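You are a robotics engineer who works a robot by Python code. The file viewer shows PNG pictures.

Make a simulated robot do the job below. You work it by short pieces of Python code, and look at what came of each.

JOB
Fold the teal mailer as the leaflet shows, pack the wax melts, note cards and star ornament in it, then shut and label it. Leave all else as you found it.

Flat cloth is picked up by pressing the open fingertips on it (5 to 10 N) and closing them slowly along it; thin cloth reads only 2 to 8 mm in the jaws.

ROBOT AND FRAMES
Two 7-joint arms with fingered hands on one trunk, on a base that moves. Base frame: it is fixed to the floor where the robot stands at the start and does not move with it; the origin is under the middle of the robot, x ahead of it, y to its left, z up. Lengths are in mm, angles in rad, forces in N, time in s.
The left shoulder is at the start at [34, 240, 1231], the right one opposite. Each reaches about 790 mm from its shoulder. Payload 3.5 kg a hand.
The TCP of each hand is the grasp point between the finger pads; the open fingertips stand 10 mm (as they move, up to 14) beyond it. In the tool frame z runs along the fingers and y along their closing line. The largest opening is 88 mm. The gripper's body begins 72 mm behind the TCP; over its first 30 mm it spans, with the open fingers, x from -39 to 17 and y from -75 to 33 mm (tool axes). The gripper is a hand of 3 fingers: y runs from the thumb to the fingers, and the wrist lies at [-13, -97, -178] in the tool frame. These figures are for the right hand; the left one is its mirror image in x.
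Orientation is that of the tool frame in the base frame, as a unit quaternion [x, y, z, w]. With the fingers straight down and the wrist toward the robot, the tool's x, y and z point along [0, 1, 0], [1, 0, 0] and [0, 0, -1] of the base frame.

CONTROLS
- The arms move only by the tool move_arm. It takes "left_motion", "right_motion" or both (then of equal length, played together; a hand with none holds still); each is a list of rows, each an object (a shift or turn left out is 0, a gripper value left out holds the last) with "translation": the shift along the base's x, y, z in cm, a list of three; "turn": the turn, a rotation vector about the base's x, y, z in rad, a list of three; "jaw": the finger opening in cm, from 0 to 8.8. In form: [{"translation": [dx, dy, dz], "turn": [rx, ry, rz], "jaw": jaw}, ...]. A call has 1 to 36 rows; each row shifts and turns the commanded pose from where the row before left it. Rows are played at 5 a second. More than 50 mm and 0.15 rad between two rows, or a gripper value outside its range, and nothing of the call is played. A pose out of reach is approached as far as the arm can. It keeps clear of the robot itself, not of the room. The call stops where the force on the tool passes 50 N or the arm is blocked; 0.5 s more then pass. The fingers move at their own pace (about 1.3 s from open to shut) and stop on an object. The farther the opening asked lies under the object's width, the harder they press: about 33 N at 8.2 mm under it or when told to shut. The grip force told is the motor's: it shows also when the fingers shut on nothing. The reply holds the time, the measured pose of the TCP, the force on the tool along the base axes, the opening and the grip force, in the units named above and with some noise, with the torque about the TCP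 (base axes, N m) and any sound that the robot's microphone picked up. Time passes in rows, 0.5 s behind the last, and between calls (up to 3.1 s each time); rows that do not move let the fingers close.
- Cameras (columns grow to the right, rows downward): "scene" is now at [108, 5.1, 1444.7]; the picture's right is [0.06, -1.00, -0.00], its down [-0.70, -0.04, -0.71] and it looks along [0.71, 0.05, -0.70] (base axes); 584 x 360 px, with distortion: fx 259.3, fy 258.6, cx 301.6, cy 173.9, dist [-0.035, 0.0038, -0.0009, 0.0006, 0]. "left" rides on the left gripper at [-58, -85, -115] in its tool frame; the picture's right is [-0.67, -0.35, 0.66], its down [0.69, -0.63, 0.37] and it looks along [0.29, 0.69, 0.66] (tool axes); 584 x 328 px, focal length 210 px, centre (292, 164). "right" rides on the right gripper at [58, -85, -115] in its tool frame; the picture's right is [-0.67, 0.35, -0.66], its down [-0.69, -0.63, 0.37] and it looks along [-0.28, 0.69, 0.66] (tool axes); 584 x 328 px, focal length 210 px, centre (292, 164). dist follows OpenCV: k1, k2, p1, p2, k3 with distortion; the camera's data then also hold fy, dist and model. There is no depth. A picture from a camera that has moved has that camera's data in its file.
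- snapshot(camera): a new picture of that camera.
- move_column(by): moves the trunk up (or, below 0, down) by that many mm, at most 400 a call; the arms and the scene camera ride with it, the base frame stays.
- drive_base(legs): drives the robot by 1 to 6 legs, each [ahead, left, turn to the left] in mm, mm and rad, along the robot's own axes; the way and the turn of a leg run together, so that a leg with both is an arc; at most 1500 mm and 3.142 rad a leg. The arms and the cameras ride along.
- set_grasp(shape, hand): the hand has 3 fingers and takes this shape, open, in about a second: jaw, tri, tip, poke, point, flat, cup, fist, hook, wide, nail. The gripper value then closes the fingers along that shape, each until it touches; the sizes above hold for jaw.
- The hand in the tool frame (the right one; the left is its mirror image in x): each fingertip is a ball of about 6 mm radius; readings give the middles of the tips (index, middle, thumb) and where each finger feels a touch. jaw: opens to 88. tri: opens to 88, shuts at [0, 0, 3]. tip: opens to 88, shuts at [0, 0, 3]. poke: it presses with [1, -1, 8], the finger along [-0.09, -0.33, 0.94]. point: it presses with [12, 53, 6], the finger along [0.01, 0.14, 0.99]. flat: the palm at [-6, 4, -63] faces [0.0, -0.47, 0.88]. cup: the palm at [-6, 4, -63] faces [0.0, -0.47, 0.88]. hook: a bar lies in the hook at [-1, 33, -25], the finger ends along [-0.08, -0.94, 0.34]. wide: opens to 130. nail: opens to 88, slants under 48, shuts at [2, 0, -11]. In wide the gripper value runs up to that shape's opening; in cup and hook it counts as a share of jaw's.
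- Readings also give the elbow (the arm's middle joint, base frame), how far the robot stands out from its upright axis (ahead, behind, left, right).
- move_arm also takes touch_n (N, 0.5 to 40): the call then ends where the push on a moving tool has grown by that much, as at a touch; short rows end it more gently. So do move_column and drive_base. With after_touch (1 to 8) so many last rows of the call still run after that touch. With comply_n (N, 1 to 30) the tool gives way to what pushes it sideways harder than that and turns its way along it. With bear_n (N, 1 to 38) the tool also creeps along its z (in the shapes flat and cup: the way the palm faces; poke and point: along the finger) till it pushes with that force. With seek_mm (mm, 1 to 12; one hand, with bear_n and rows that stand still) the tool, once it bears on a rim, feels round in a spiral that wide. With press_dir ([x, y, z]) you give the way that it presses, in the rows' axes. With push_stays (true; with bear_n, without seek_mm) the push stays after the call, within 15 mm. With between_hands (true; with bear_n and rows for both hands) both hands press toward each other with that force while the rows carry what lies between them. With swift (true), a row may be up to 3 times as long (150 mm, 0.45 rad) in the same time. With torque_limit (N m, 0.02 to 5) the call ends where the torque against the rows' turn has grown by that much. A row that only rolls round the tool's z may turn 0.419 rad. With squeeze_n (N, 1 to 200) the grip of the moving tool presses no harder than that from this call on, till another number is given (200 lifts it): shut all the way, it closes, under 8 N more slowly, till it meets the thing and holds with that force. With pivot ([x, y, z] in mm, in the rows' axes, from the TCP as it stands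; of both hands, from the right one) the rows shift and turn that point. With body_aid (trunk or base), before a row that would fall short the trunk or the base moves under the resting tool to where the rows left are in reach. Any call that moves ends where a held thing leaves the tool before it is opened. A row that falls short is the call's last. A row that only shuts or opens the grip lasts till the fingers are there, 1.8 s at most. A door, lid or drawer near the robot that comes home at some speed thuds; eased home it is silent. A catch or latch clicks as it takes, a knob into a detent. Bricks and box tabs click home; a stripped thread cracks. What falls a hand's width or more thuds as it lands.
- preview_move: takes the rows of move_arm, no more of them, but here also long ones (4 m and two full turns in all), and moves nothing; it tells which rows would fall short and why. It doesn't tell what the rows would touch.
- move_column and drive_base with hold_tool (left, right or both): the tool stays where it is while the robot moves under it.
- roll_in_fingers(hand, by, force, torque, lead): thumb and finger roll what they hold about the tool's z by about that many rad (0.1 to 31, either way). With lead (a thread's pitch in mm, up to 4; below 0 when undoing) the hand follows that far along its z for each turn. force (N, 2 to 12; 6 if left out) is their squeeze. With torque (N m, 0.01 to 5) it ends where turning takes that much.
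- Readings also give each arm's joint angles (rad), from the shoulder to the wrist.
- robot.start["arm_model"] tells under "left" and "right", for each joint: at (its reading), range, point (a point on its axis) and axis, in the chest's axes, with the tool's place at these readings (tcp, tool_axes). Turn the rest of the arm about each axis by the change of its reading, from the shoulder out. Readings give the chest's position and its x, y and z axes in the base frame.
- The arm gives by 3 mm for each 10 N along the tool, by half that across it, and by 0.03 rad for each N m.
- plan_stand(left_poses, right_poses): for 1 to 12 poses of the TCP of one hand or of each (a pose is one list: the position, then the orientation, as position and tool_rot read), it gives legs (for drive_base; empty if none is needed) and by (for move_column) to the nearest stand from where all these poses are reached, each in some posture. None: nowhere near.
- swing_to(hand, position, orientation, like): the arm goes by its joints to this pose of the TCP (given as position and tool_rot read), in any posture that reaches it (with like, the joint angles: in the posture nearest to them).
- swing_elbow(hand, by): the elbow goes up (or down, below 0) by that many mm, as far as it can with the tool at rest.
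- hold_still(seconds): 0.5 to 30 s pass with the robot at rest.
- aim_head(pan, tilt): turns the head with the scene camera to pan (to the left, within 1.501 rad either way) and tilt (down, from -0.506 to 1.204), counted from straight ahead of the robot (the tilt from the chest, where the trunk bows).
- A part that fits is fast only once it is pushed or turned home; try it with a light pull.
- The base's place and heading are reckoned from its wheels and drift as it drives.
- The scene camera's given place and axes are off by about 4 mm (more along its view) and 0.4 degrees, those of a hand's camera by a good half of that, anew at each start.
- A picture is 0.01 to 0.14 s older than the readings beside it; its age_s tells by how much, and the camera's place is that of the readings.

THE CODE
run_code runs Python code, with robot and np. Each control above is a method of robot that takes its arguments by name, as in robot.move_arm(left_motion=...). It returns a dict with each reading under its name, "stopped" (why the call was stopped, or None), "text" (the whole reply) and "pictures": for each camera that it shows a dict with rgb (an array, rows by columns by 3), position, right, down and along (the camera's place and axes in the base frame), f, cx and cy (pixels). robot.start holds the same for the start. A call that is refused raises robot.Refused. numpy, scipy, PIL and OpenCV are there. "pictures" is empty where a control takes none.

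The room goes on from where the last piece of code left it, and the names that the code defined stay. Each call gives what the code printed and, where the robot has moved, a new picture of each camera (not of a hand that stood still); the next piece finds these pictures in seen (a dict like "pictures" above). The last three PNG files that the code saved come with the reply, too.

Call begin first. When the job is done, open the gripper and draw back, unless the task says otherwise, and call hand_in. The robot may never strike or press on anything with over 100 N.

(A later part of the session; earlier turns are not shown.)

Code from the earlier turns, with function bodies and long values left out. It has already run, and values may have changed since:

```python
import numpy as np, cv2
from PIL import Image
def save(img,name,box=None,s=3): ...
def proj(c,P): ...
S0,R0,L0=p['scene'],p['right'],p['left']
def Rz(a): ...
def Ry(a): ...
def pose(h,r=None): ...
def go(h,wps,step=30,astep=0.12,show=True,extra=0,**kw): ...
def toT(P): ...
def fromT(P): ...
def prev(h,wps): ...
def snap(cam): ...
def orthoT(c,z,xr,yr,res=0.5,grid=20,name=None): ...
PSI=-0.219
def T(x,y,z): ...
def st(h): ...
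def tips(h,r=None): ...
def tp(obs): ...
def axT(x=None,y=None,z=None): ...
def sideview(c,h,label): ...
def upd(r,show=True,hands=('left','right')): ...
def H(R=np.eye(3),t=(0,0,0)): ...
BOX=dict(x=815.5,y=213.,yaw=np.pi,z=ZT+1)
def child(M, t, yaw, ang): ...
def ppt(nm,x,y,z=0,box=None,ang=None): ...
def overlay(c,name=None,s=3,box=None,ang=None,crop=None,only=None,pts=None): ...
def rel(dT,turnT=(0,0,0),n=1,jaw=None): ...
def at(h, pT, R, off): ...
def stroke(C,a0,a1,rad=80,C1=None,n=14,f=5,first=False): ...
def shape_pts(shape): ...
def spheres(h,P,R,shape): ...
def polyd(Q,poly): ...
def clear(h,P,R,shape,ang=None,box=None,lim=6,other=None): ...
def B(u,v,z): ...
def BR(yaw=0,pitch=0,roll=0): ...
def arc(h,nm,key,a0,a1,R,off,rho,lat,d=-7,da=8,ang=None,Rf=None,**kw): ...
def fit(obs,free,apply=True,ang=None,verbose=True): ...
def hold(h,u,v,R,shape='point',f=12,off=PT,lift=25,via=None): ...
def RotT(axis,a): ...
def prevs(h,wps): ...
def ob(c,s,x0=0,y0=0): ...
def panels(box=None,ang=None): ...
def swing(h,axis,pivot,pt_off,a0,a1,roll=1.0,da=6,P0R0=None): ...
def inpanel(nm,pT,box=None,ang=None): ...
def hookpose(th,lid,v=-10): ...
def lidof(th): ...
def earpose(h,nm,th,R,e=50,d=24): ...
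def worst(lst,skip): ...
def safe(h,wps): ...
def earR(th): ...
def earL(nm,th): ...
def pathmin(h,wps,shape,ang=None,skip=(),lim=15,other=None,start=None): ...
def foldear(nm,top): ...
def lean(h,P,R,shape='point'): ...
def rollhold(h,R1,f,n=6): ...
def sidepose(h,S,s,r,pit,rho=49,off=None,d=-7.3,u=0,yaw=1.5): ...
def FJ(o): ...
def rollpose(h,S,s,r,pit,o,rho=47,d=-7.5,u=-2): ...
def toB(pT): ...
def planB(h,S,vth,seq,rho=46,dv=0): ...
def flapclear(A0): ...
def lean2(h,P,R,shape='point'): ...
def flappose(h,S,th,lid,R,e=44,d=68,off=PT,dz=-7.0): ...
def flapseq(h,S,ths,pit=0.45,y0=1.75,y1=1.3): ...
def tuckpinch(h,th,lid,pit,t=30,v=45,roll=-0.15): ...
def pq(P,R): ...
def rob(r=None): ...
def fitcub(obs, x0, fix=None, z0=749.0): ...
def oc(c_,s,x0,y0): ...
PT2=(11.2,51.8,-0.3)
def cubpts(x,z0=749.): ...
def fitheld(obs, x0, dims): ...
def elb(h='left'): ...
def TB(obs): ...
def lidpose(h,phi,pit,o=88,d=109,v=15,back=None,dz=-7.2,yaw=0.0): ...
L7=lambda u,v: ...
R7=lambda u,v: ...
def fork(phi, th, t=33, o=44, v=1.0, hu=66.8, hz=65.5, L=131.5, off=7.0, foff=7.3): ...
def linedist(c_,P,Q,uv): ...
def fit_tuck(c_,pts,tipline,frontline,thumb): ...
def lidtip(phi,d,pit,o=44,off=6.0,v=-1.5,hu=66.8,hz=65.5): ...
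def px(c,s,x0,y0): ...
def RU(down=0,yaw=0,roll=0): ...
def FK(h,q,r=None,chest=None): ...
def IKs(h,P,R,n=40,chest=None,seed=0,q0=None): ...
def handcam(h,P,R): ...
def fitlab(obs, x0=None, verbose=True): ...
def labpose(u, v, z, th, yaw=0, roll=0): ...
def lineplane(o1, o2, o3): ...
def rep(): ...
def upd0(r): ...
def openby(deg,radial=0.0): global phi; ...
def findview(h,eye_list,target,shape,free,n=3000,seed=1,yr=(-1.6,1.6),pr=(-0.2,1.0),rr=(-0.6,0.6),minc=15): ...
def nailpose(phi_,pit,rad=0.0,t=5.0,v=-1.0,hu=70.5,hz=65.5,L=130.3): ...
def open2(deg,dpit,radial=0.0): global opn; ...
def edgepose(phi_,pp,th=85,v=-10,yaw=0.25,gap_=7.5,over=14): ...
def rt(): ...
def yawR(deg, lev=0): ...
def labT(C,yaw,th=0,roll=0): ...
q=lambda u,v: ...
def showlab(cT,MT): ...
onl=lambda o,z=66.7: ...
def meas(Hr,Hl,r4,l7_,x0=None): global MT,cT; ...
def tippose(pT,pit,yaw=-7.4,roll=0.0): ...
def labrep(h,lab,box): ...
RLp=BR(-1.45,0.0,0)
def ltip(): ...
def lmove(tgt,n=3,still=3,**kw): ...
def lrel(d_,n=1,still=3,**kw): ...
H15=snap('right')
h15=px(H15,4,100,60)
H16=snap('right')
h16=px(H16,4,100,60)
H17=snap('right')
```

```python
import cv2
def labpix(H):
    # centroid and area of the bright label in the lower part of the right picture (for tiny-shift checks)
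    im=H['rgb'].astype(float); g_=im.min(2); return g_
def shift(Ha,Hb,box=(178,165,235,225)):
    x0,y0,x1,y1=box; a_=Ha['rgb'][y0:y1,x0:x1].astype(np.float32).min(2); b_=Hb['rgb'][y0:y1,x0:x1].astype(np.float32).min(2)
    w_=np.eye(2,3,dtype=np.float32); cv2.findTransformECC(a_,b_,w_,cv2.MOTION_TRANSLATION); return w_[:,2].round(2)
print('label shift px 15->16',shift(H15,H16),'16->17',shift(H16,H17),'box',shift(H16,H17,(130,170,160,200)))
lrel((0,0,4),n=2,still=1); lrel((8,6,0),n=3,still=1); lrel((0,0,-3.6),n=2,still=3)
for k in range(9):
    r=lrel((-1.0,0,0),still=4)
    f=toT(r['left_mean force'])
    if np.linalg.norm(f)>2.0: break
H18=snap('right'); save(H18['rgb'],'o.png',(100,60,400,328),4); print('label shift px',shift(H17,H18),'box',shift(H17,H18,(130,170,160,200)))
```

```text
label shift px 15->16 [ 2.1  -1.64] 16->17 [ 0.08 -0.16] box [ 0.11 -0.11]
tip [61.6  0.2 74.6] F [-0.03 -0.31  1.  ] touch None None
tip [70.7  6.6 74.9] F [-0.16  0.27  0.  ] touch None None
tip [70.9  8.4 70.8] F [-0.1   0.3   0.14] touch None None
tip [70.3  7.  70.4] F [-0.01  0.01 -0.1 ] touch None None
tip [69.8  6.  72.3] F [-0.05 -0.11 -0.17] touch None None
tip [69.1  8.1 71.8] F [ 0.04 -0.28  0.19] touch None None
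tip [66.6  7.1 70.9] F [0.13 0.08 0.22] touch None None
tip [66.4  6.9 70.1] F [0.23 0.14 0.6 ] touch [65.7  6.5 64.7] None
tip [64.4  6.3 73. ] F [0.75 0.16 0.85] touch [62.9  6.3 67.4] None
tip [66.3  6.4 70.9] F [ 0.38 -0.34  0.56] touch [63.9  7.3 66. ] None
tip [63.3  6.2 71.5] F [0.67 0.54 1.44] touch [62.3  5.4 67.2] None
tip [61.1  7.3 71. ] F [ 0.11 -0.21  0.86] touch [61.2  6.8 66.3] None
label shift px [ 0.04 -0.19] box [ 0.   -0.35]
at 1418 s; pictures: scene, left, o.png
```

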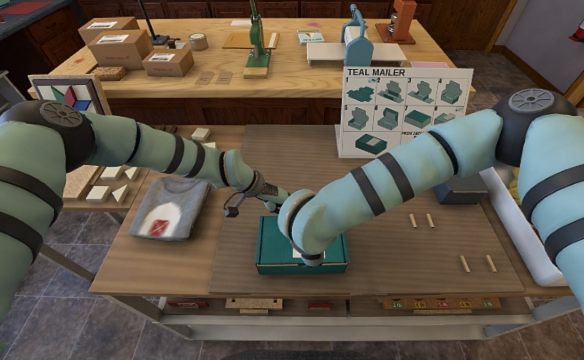

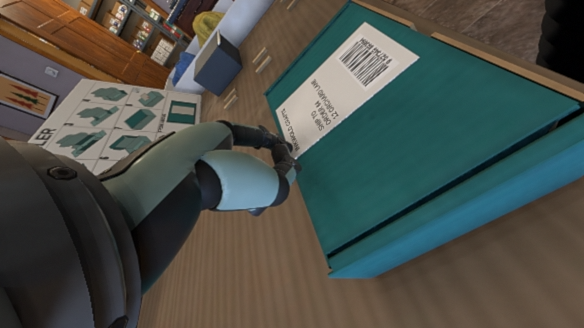

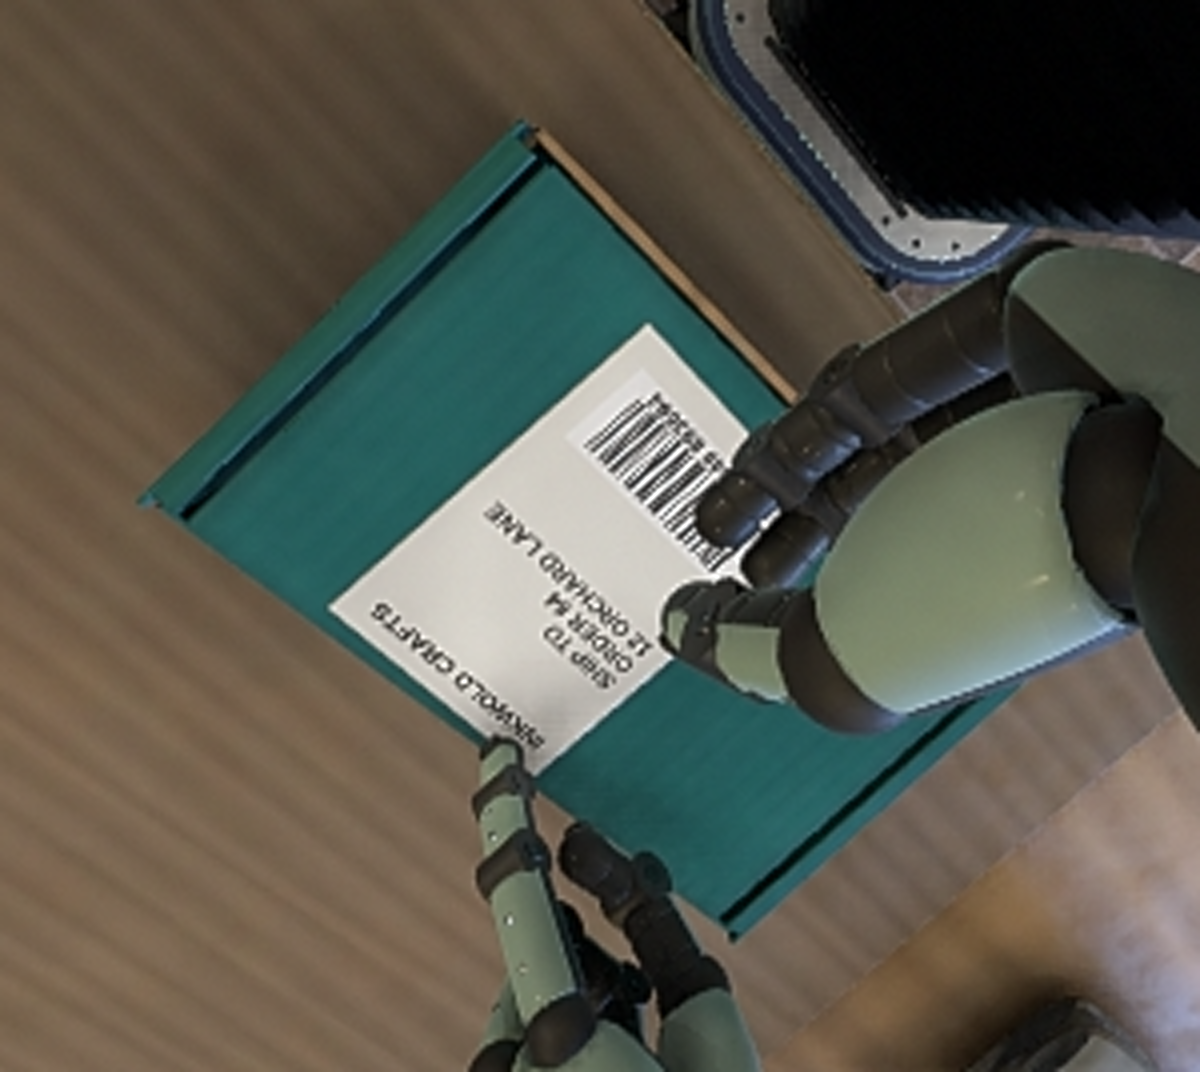

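```python
lrel((0,0,14),n=3,still=1)
Wr=[(T(*B(-60,-95,165)),RU(0.6,0.45))]
print(pathmin('right',Wr,('jaw',10),other=('left',*pose('left'),'point'))); safe('right',Wr); go('right',Wr,step=20,extra=1,show=False)
oth=('right',*pose('right'),('jaw',10))
spots=[(4,-18),(-40,-42),(-38,8),(48,5),(46,-46)]
print(pathmin('left',[(at('left',B(u,v,76),RLp,PT2),RLp) for u,v in spots],'point',lim=1,other=oth)); safe('left',[(at('left',B(u,v,72),RLp,PT2),RLp) for u,v in spots])
lmove((4,-18,84),n=6,still=2); lmove((4,-18,73),n=4,still=2)
J0=snap('right')
r=lrel((0,0,0),still=10,bear_n=2,press_dir=[0,0,-1]); J1=snap('right')
r=lrel((0,0,0),still=12,bear_n=5,press_dir=[0,0,-1]); J2=snap('right'); print([l for l in r['text'].split('\n') if 'sound' in l.lower() or 'click' in l.lower()])
save(J0['rgb'],'o.png',(100,100,400,328),4); save(J2['rgb'],'o1.png',(100,100,400,328),4)
```

```text
tip [61.1  7.6 84.8] F [-0.2  -0.04  0.8 ] touch None None
{}
  > stops so far: 1
  > stops so far: 1
{}
tip [  5.3 -18.2  70.8] F [ 0.35 -0.23  1.08] touch [  7.2 -17.5  66.9] None
tip [  6.1 -19.1  68.4] F [0.46 0.71 3.76] touch [  7.4 -20.8  64.4] None
[]
at 1429 s; pictures: scene, right, left, o.png, o1.png
```

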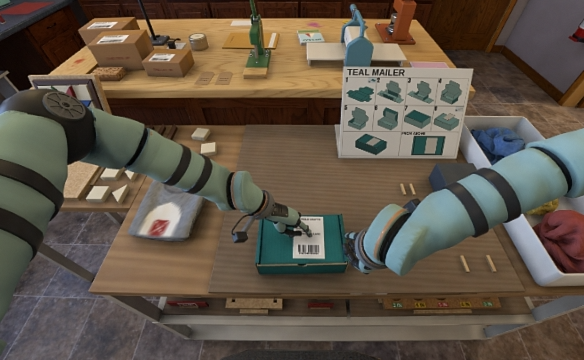

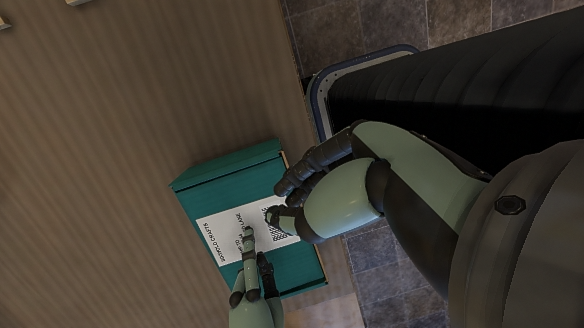

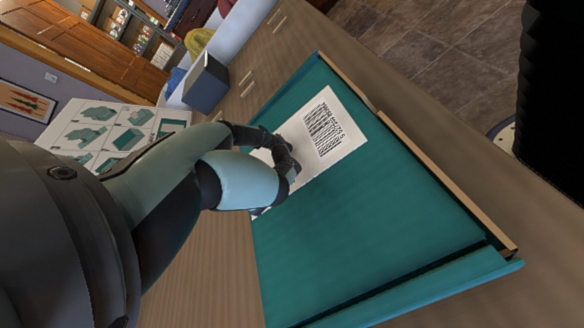

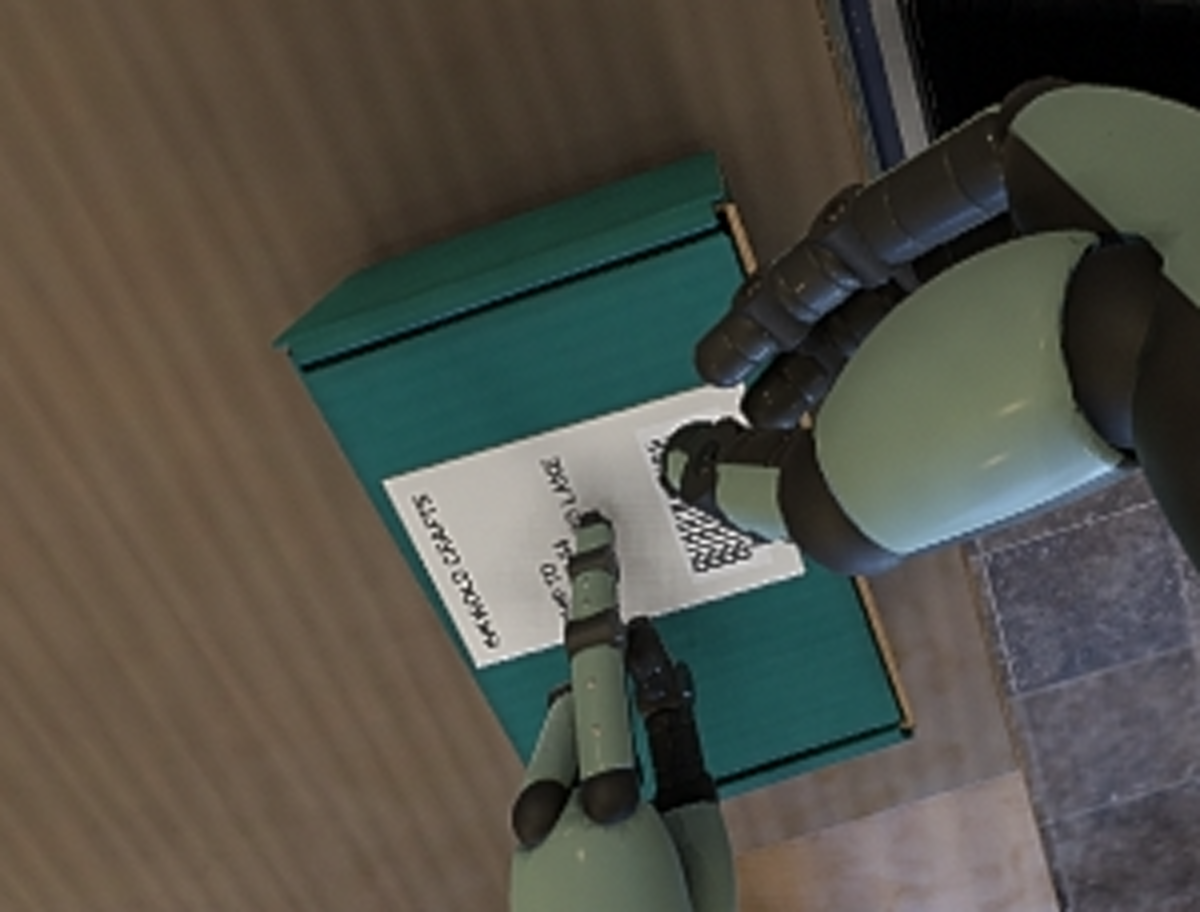

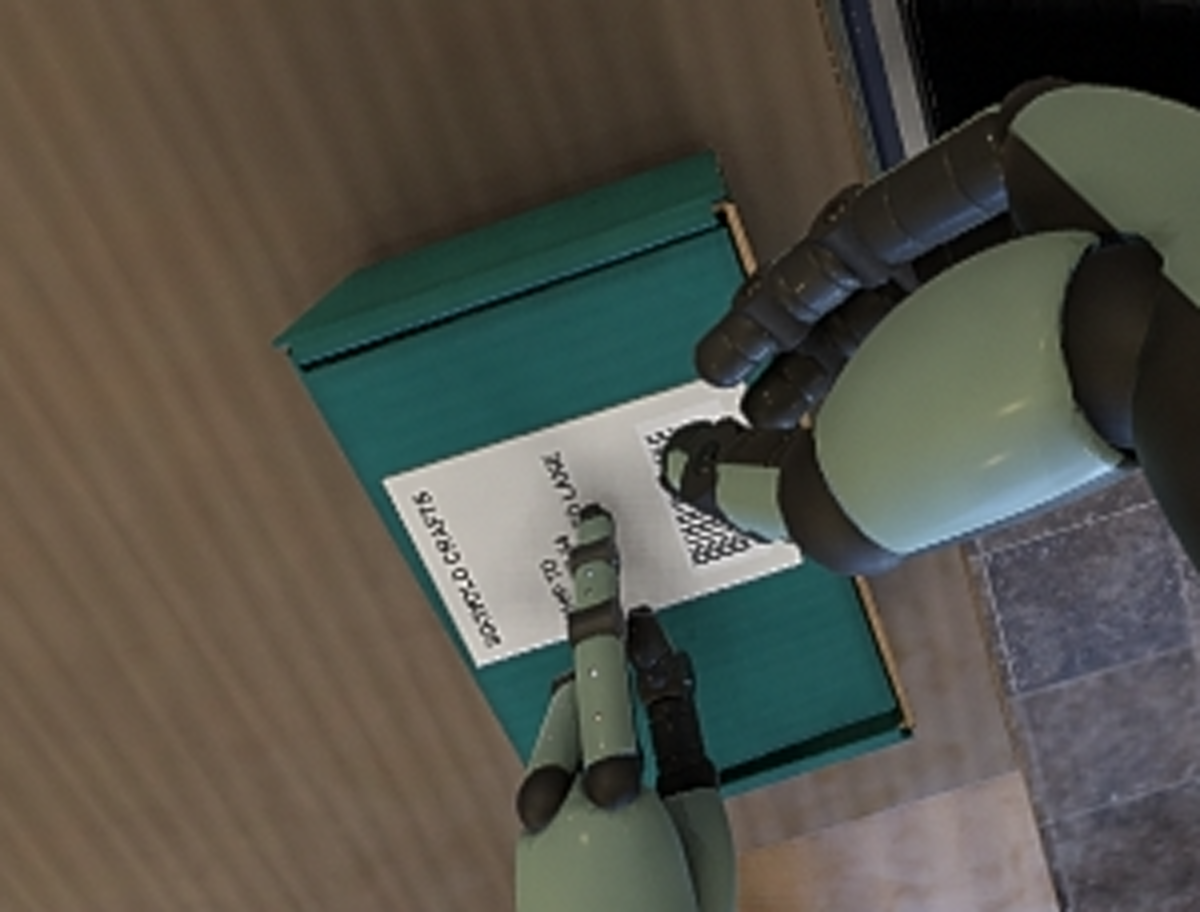

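```python
r=lrel((0,0,0),still=12,bear_n=9,press_dir=[0,0,-1]); print(toT(r['left_wrist_force']).round(1))
JS=[snap('right')]
for u,v in spots[1:]:
    lrel((0,0,12),n=3,still=1)
    zl=70.8-(66-u)*0.036
    lmove((u,v,zl+10),n=5,still=1); lmove((u,v,zl+2),n=3,still=1)
    r=lrel((0,0,0),still=14,bear_n=7,press_dir=[0,0,-1]); print('  end force',toT(r['left_wrist_force']).round(1),[l for l in r['text'].split('\n') if 'sound' in l.lower() or 'click' in l.lower()])
    JS.append(snap('right'))
    g_=JS[-1]['rgb'][200:270,190:300].min(2); print('  bright px',int((g_>140).sum()))
    if (g_>140).sum()<1000: break
lrel((0,0,15),n=3,still=2)
J3=snap('right'); save(J3['rgb'],'o.png',(100,100,400,328),4)
```

```text
tip [  3.9 -19.3  68.5] F [0.4  1.91 8.5 ] touch [  6.9 -22.7  64.3] None
[0.5 1.2 8.6]
tip [  6.5 -17.1  75.4] F [-0.82  0.94  0.1 ] touch None None
tip [-41.1 -40.2  66.7] F [-0.25  1.31  6.  ] touch [-38.4 -43.8  62.6] None
  end force [-0.5 -0.   7.9] []
  bright px 3028
tip [-42.4 -39.7  74.9] F [ 0.23  0.36 -0.2 ] touch None None
tip [-37.8   4.   66.7] F [-0.27  1.57  5.77] touch [-34.8   1.1  62.7] None
  end force [0.3 0.2 7.4] []
  bright px 3180
tip [-37.2   6.   74.4] F [-0.12  0.08 -0.2 ] touch None None
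tip [51.1  4.5 68.9] F [-1.03  1.14  5.49] touch [51.3  2.4 65.2] None
  end force [-1.7  1.9  7. ] []
  bright px 3190
tip [50.7  3.7 77.2] F [-0.02  0.1   0.1 ] touch None None
tip [ 44.5 -46.2  71. ] F [0.57 1.1  5.91] touch [ 46.4 -50.7  67. ] None
  end force [1.5 0.4 5.9] []
  bright px 2391
tip [ 44.5 -46.7  81. ] F [0.08 0.28 0.1 ] touch None None
at 1461 s; pictures: scene, left, o.png
```

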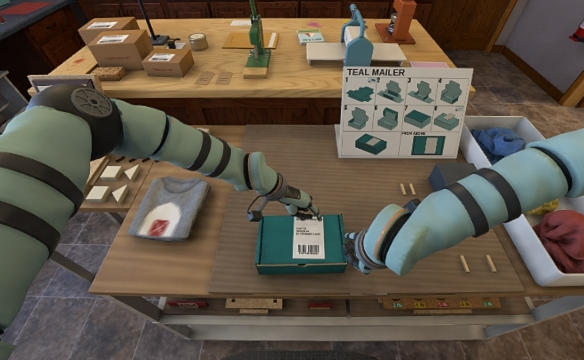

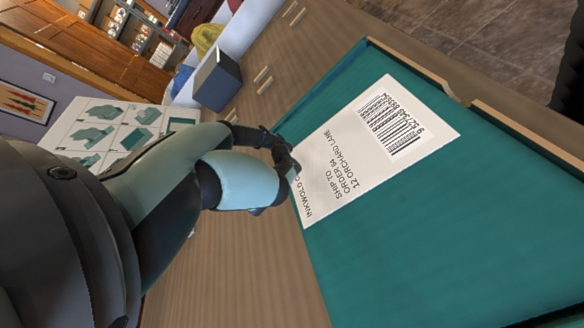

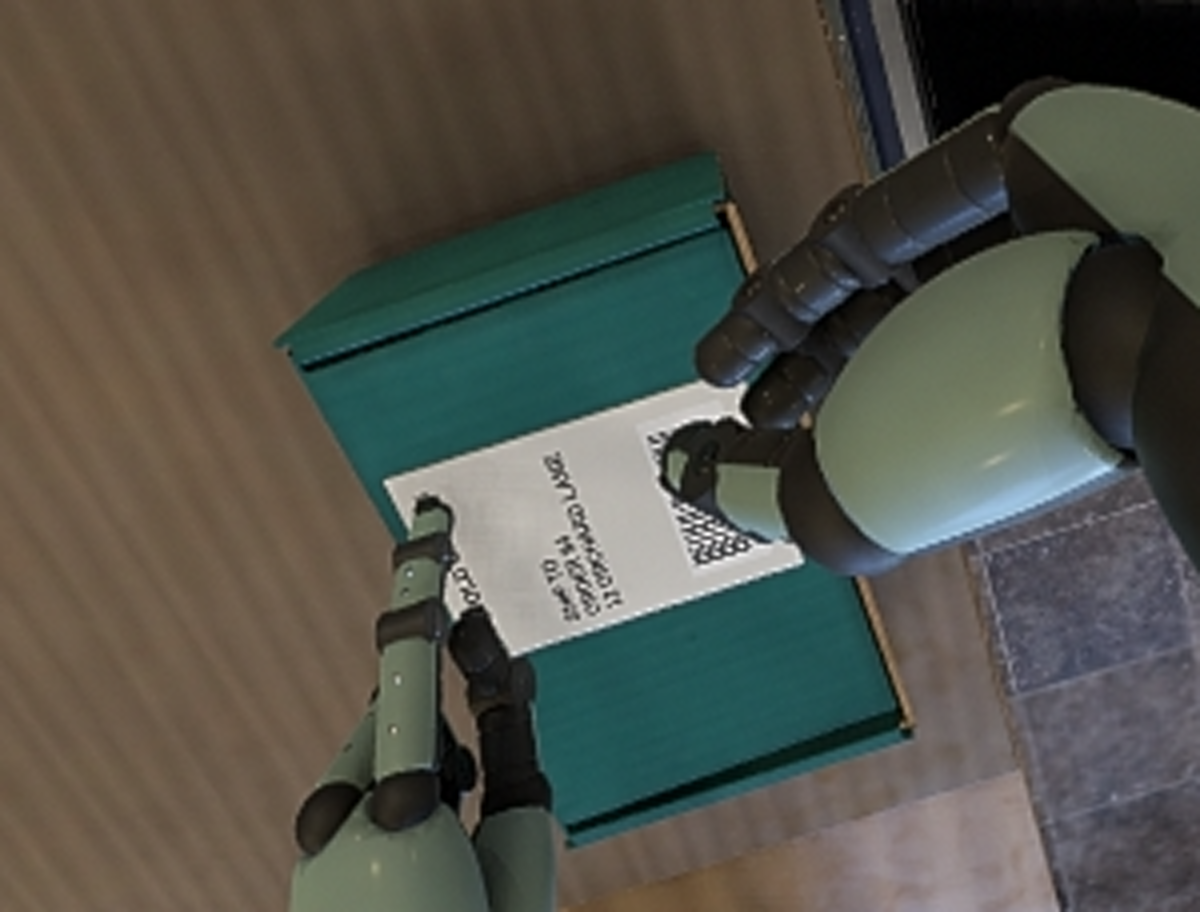

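```python
lmove((20,-14,80),n=4,still=1); lmove((20,-14,72),n=3,still=1)
r=lrel((0,0,0),still=8,bear_n=3,press_dir=[0,0,-1]); K0=snap('right')
r=lrel((-12,-7,0),n=12,still=2,bear_n=3,press_dir=[0,0,-1]); K1_=snap('right')
lrel((0,0,20),n=3,still=2); K2=snap('right')
print('label corner shift px',shift(J3,K2,(232,188,275,208)),shift(K0,K2,(188,212,215,240)),'box',shift(K0,K2,(162,175,190,200)))
save(K0['rgb'],'o.png',(150,120,350,328),5); save(K1_['rgb'],'o1.png',(150,120,350,328),5)
```

```text
tip [ 21.2 -14.8  70.8] F [-0.06  0.31  2.52] touch [ 21.  -15.6  65.9] None
tip [  6.5 -19.3  68.8] F [0.4  0.75 1.59] touch [  8.  -19.   65.2] None
tip [  7.4 -20.5  88.3] F [-0.28 -0.44  0.43] touch None None
label corner shift px [-0.5   0.01] [-0.   -0.05] box [ 0.03 -0.11]
at 1470 s; pictures: scene, left, o.png, o1.png
```

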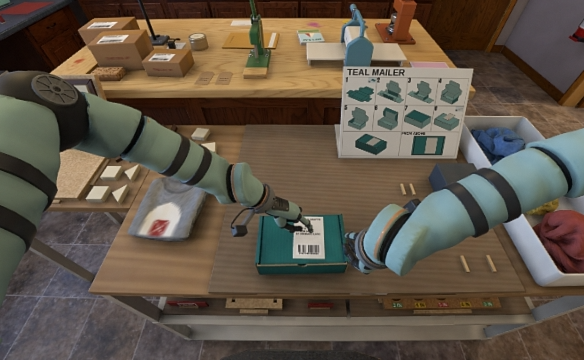

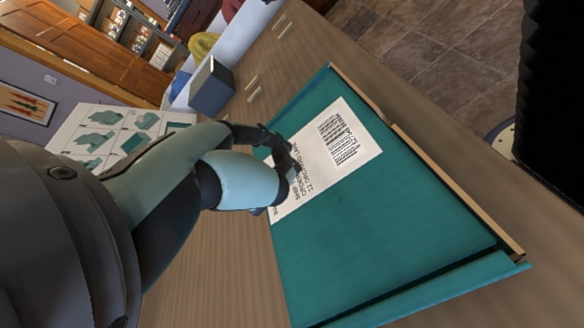

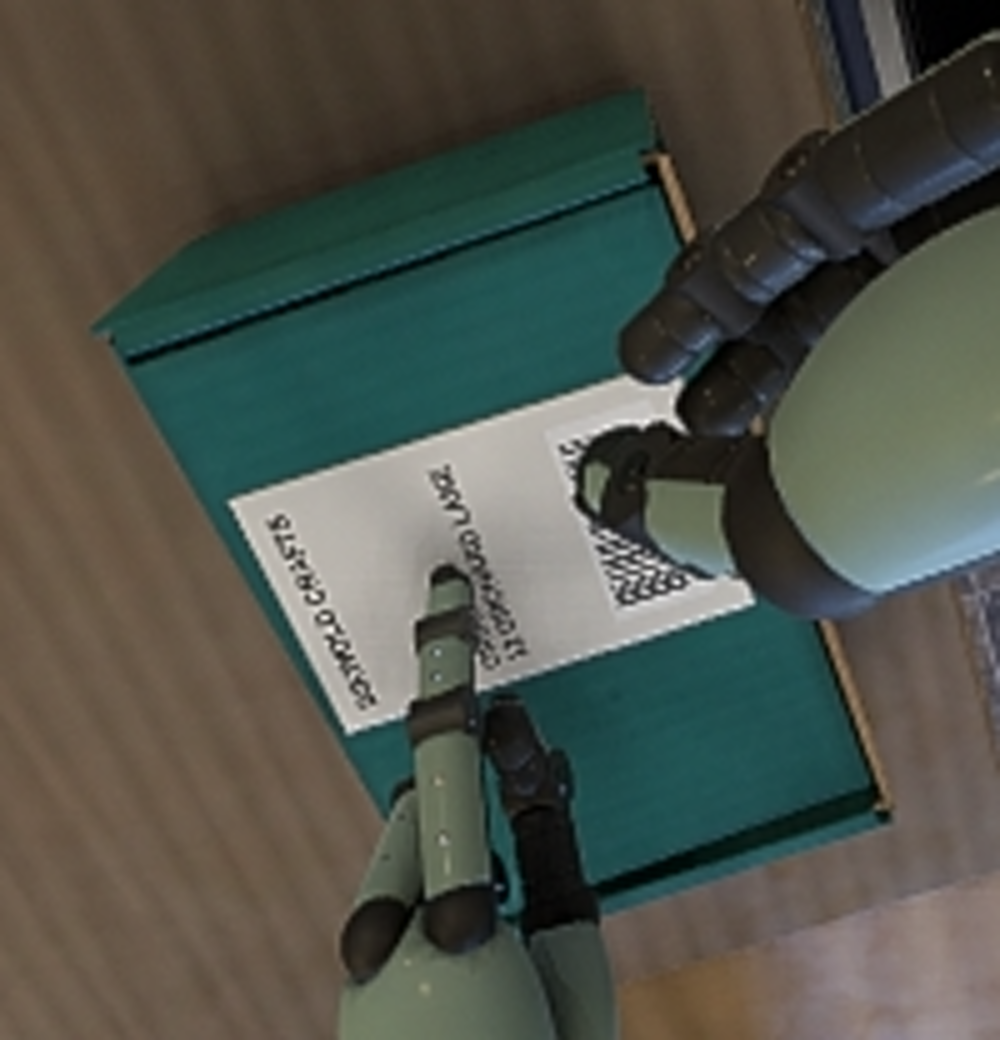

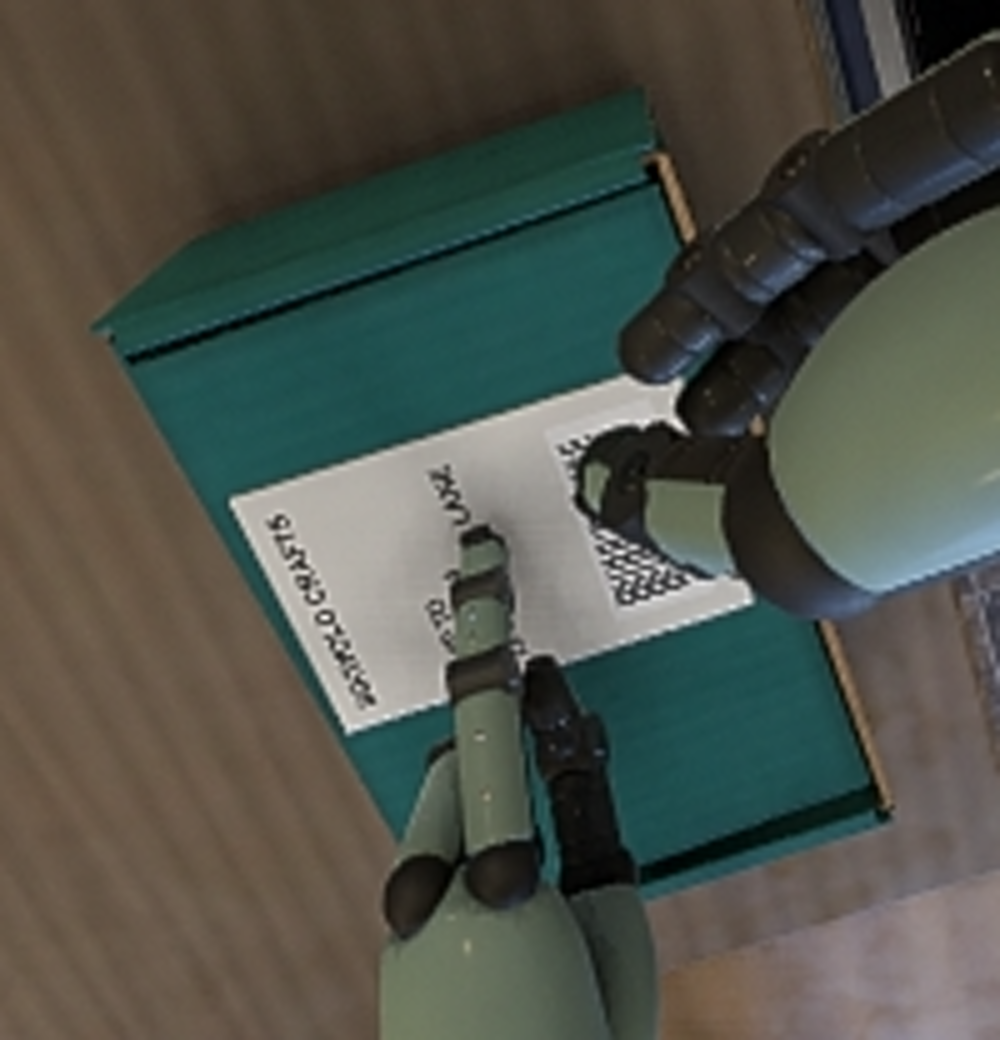

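```python
lmove((4,31,80),n=4,still=1); lmove((4,31,71),n=3,still=1)
r=lrel((0,0,0),still=9,bear_n=4,press_dir=[0,0,-1]); K3=snap('right')
for k in range(4):
    r=lrel((0,-2.6,0),n=3,still=2,bear_n=4,press_dir=[0,0,-1])
K4=snap('right')
lrel((0,0,20),n=3,still=2); K5=snap('right')
print('label shift px',shift(K3,K5,(188,212,215,240)),'box',shift(K3,K5,(162,175,190,200)))
save(K3['rgb'],'o.png',(150,120,350,328),5); save(K4['rgb'],'o1.png',(150,120,350,328),5)
```

```text
tip [ 4.9 32.9 67.1] F [-0.15  0.48  2.45] touch [ 6.1 30.6 63. ] None
tip [ 4.9 29.4 67.5] F [-0.69  2.05  5.55] touch [ 6.7 27.3 64. ] None
tip [ 5.5 26.7 67.2] F [0.1  1.82 2.38] touch [ 6.3 24.2 64.2] None
tip [ 5.2 21.4 67.6] F [0.14 2.42 3.76] touch [ 4.  21.8 63.8] None
tip [ 5.  17.8 68.6] F [-0.16 -0.2   3.77] touch [ 7.5 13.7 64.8] None
tip [ 4.2 21.5 84.8] F [0.01 0.   0.26] touch None None
label shift px [-1.45 -2.64] box [-1.34 -3.03]
at 1481 s; pictures: scene, left, o.png, o1.png
```

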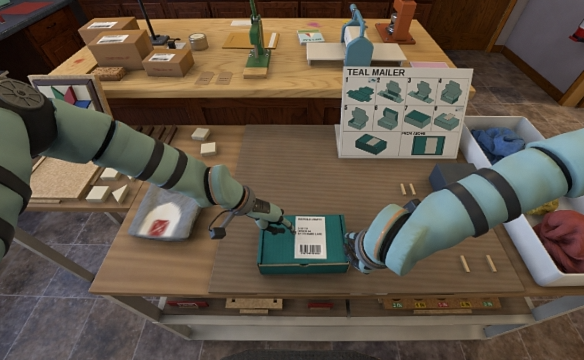

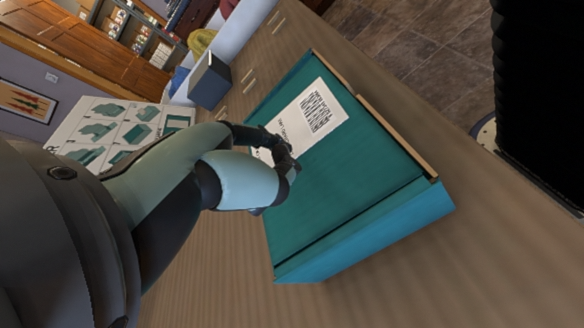

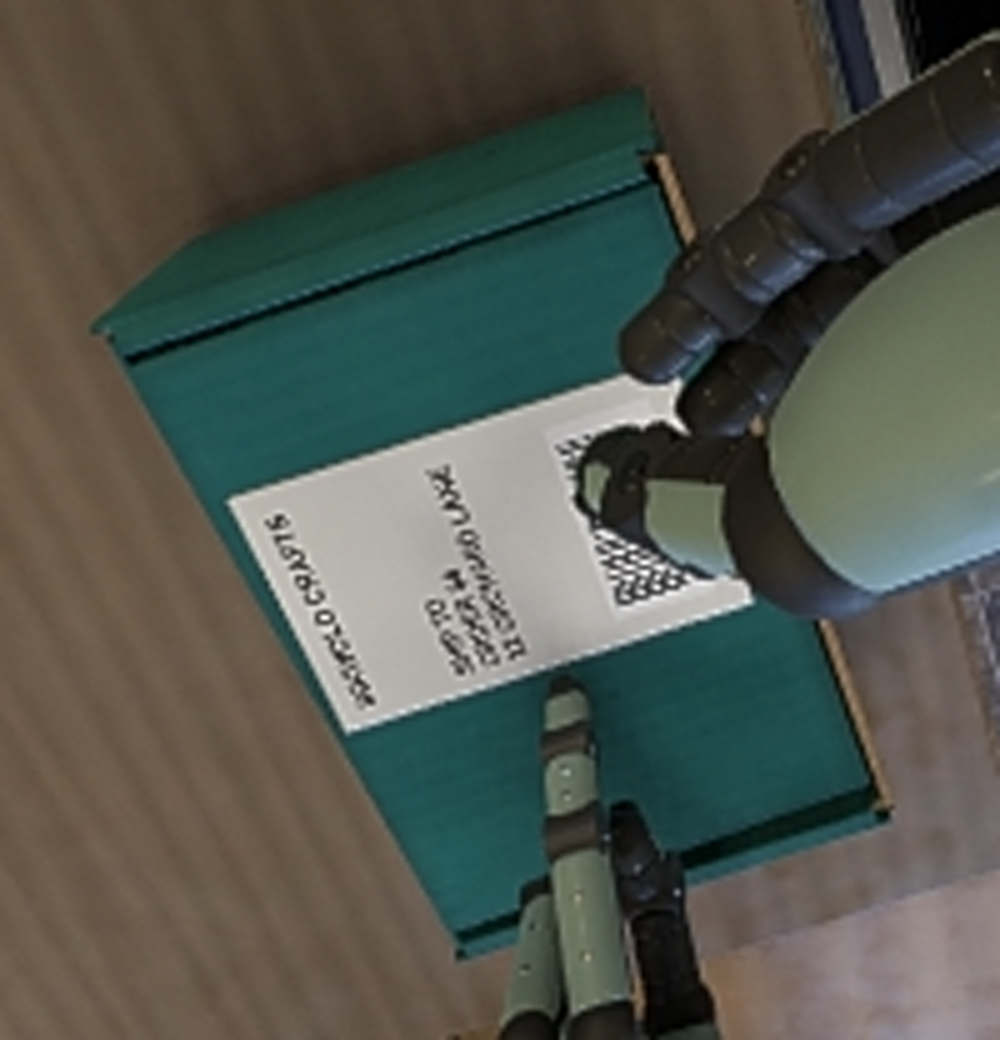

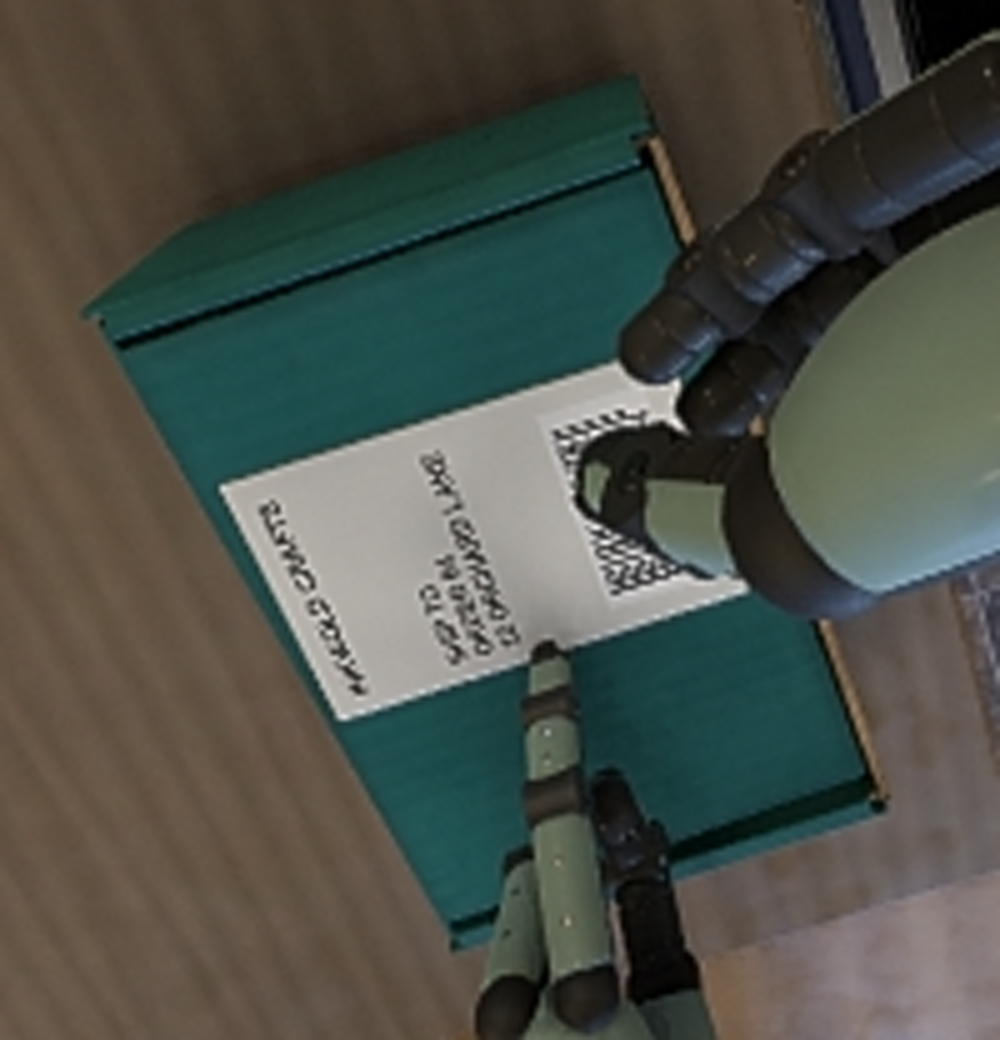

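```python
PL,RL=pose('left')
Wl=[(PL+fromT([0,30,50]),RL),(T(560,450,930),BR(-1.2,0.2,0))]
print(pathmin('left',Wl,'point',lim=12,other=('right',*pose('right'),('jaw',10)))); safe('left',Wl); go('left',Wl,step=25,show=False)
upd(robot.set_grasp(shape='jaw',hand='left'),True,('left',))
Wr=[(T(*B(-75,-15,175)),RU(0.55,BOX['yaw']),88)]
safe('right',Wr); go('right',Wr,step=25,extra=4,squeeze_n=200)
F1=snap('right'); F1L=snap('left'); save(F1['rgb'],'o.png',(130,80,400,328),4.5); save(F1L['rgb'],'o1.png',None,2)
```

```text
{}
  > stops so far: 1
  > stops so far: 1
t=1484.5
 left: T=[561.4 451.6 929.8] F=[-0.3  0.5  0.6] gap=82.2 gf=0.1 elbow=[ 368.  726. 1277.]
  > stops so far: 1
  > stops so far: 1
t=1487.0
 right: T=[532.8 212.1 925.6] F=[-0.4 -0.5  0.4] gap=81.9 gf=0.0 elbow=[ 539.  -15. 1230.]
  > left_mean force: [-0.2, 0.01, -0.08]
  > right_mean force: [-0.02, 0.15, -0.01]
  > stops so far: 1
at 1487 s; pictures: scene, right, left, o.png, o1.png
```

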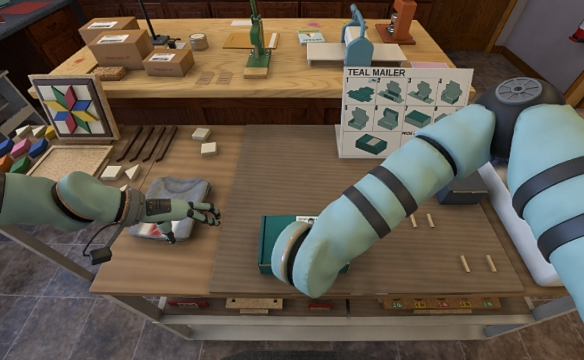

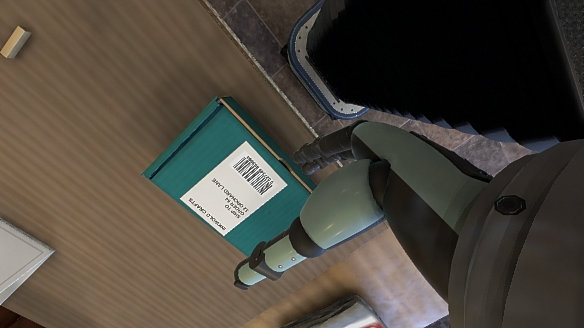

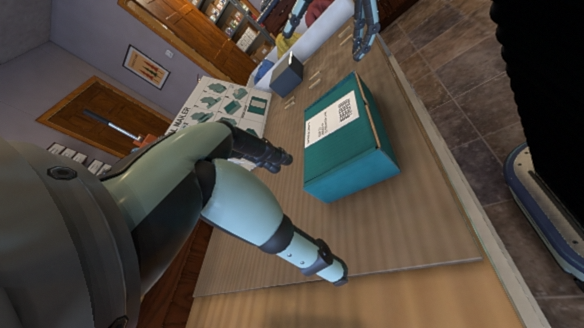

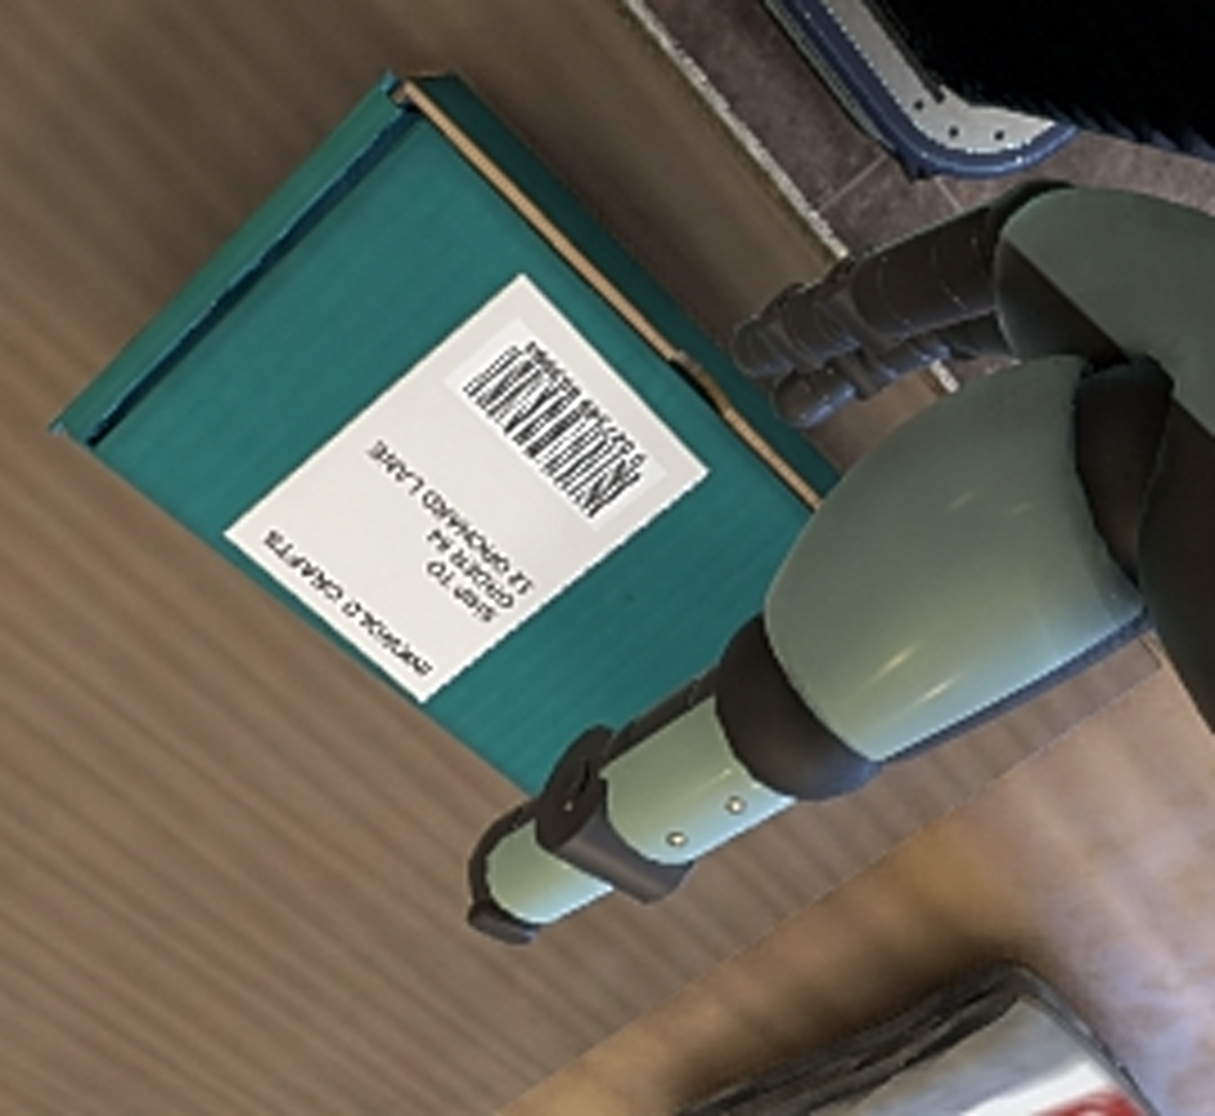

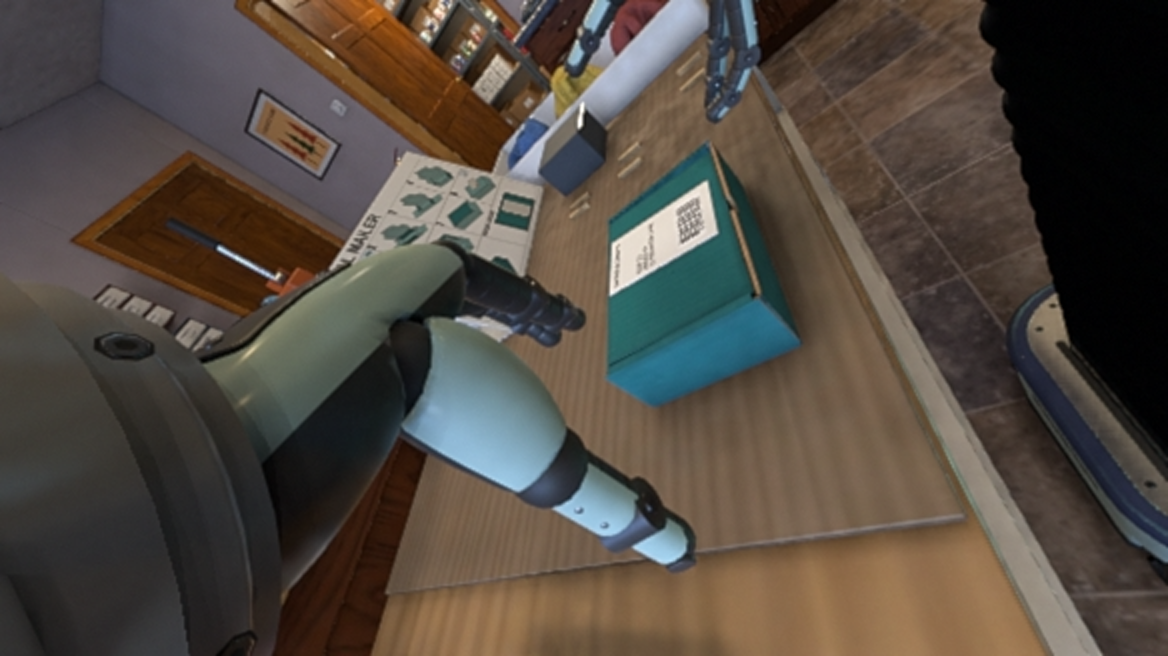

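```python
Wr=[(T(560,60,1000),RU(0.45,0)),(T(520,-150,1060),RU(0.2,-0.3))]
print(prevs('right',Wr)); safe('right',Wr); go('right',Wr,step=25)
Wl=[(T(520,560,1060),BR(-0.6,0.4,0))]
print(prevs('left',Wl)); safe('left',Wl); go('left',Wl,step=25)
upd(robot.hold_still(seconds=6))
SF=snap('scene'); S0=robot.start['pictures']['scene']
save(SF['rgb'],'o.png',None,2.4); save(S0['rgb'],'o1.png',None,2.4)
def top(c,z=755,s=1.0,xr=(440,1150),yr=(-520,1150)):
    xs=np.arange(xr[1],xr[0],-1/s); ys=np.arange(yr[1],yr[0],-1/s); X,Y=np.meshgrid(xs,ys,indexing='ij')
    uv=proj(c,np.c_[X.ravel(),Y.ravel(),np.full(X.size,z)]@Rz(PSI).T).astype(np.float32)
    return cv2.remap(c['rgb'],uv[:,0].reshape(X.shape),uv[:,1].reshape(X.shape),cv2.INTER_CUBIC)
Image.fromarray(np.vstack([top(S0,s=0.85),top(SF,s=0.85)])).save('o2.png')
```

```text
right hand would fall short: row 1, 2 (row 1: joint 3, 4 at its end (1 is at the shoulder); short by 18.0 mm and 0.017 rad; the last pose is in reach with the trunk moved by 100.0 mm; with body_aid the robot looks for a place from which the rows are in reach)
Traceback (most recent call last):
  File "code363", line 2, in <module>
    print(prevs('right',Wr)); safe('right',Wr); go('right',Wr,step=25)
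                              ~~~~^^^^^^^^^^^^
  File "code81", line 6, in safe
    if 'every row is in reach' not in t: raise RuntimeError(t)
                                         ^^^^^^^^^^^^^^^^^^^^^
RuntimeError: right hand would fall short: row 1, 2 (row 1: joint 3, 4 at its end (1 is at the shoulder); short by 18.0 mm and 0.017 rad; the last pose is in reach with the trunk moved by 100.0 mm; with body_aid the robot looks for a place from which the rows are in reach)
at 1489 s; pictures: scene
```

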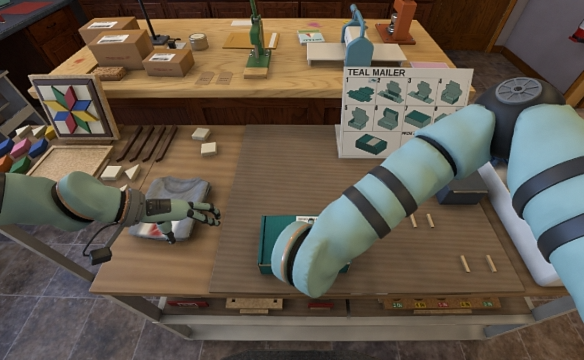

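```python
for Wr in ([(T(620,120,960),RU(0.5,0)),(T(680,-80,980),RU(0.4,-0.3)),(T(560,-300,1000),RU(0.4,-0.7))],
           [(T(620,120,960),RU(0.5,0)),(T(680,-80,980),RU(0.4,-0.3)),(T(450,-380,1000),RU(0.4,-1.1))]):
    print(prevs('right',Wr))
for Wl in ([(T(560,600,1000),BR(-0.6,0.4,0))],[(T(560,600,1000),BR(-0.6,0.4,0)),(T(450,800,1000),BR(0.3,0.5,0))]):
    print(prevs('left',Wl))
```

```text
every row is in reach
every row is in reach
every row is in reach
every row is in reach
at 1491 s; pictures: scene
```

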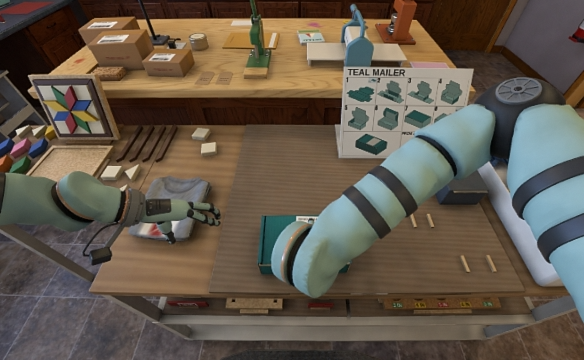

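```python
go('right',[(T(620,120,960),RU(0.5,0)),(T(680,-80,980),RU(0.4,-0.3)),(T(450,-380,1000),RU(0.4,-1.1))],step=25,touch_n=15)
go('left',[(T(560,600,1000),BR(-0.6,0.4,0)),(T(450,800,1000),BR(0.3,0.5,0))],step=25,touch_n=15)
upd(robot.hold_still(seconds=6))
SF=snap('scene'); S0=robot.start['pictures']['scene']
save(SF['rgb'],'o.png',None,2.4); save(S0['rgb'],'o1.png',None,2.4)
def top(c,z=755,s=1.0,xr=(440,1150),yr=(-520,1150)):
    xs=np.arange(xr[1],xr[0],-1/s); ys=np.arange(yr[1],yr[0],-1/s); X,Y=np.meshgrid(xs,ys,indexing='ij')
    uv=proj(c,np.c_[X.ravel(),Y.ravel(),np.full(X.size,z)]@Rz(PSI).T).astype(np.float32)
    return cv2.remap(c['rgb'],uv[:,0].reshape(X.shape),uv[:,1].reshape(X.shape),cv2.INTER_CUBIC)
Image.fromarray(np.vstack([top(S0,s=0.85),top(SF,s=0.85)])).save('o2.png')
```

```text
> stops so far: 1
t=1523.0
 right: T=[ 450.4 -380.7  998.5] F=[-0.4  0.3  0.2] gap=81.9 gf=0.0 elbow=[ 154. -281. 1306.]
  > stops so far: 1
  > stops so far: 1
t=1540.8
 left: T=[448.5 800.  998.7] F=[ 0.6 -0.2 -0.9] gap=87.3 gf=0.1 elbow=[ 190.  709. 1378.]
  > stops so far: 1
t=1546.8
 left: T=[448.5 800.  998.8] F=[-0.4 -0.8  0.2] gap=87.3 gf=0.1 elbow=[ 190.  709. 1378.]
 right: T=[ 449.4 -379.2  998.7] F=[ 0.6 -1.1  0. ] gap=81.9 gf=0.0 elbow=[ 156. -282. 1305.]
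  > left_mean force: [0.05, -0.1, -0.02]
  > right_mean force: [0.08, 0.0, -0.02]
  > stops so far: 1
at 1547 s; pictures: scene, right, left, o.png, o1.png, o2.png
```

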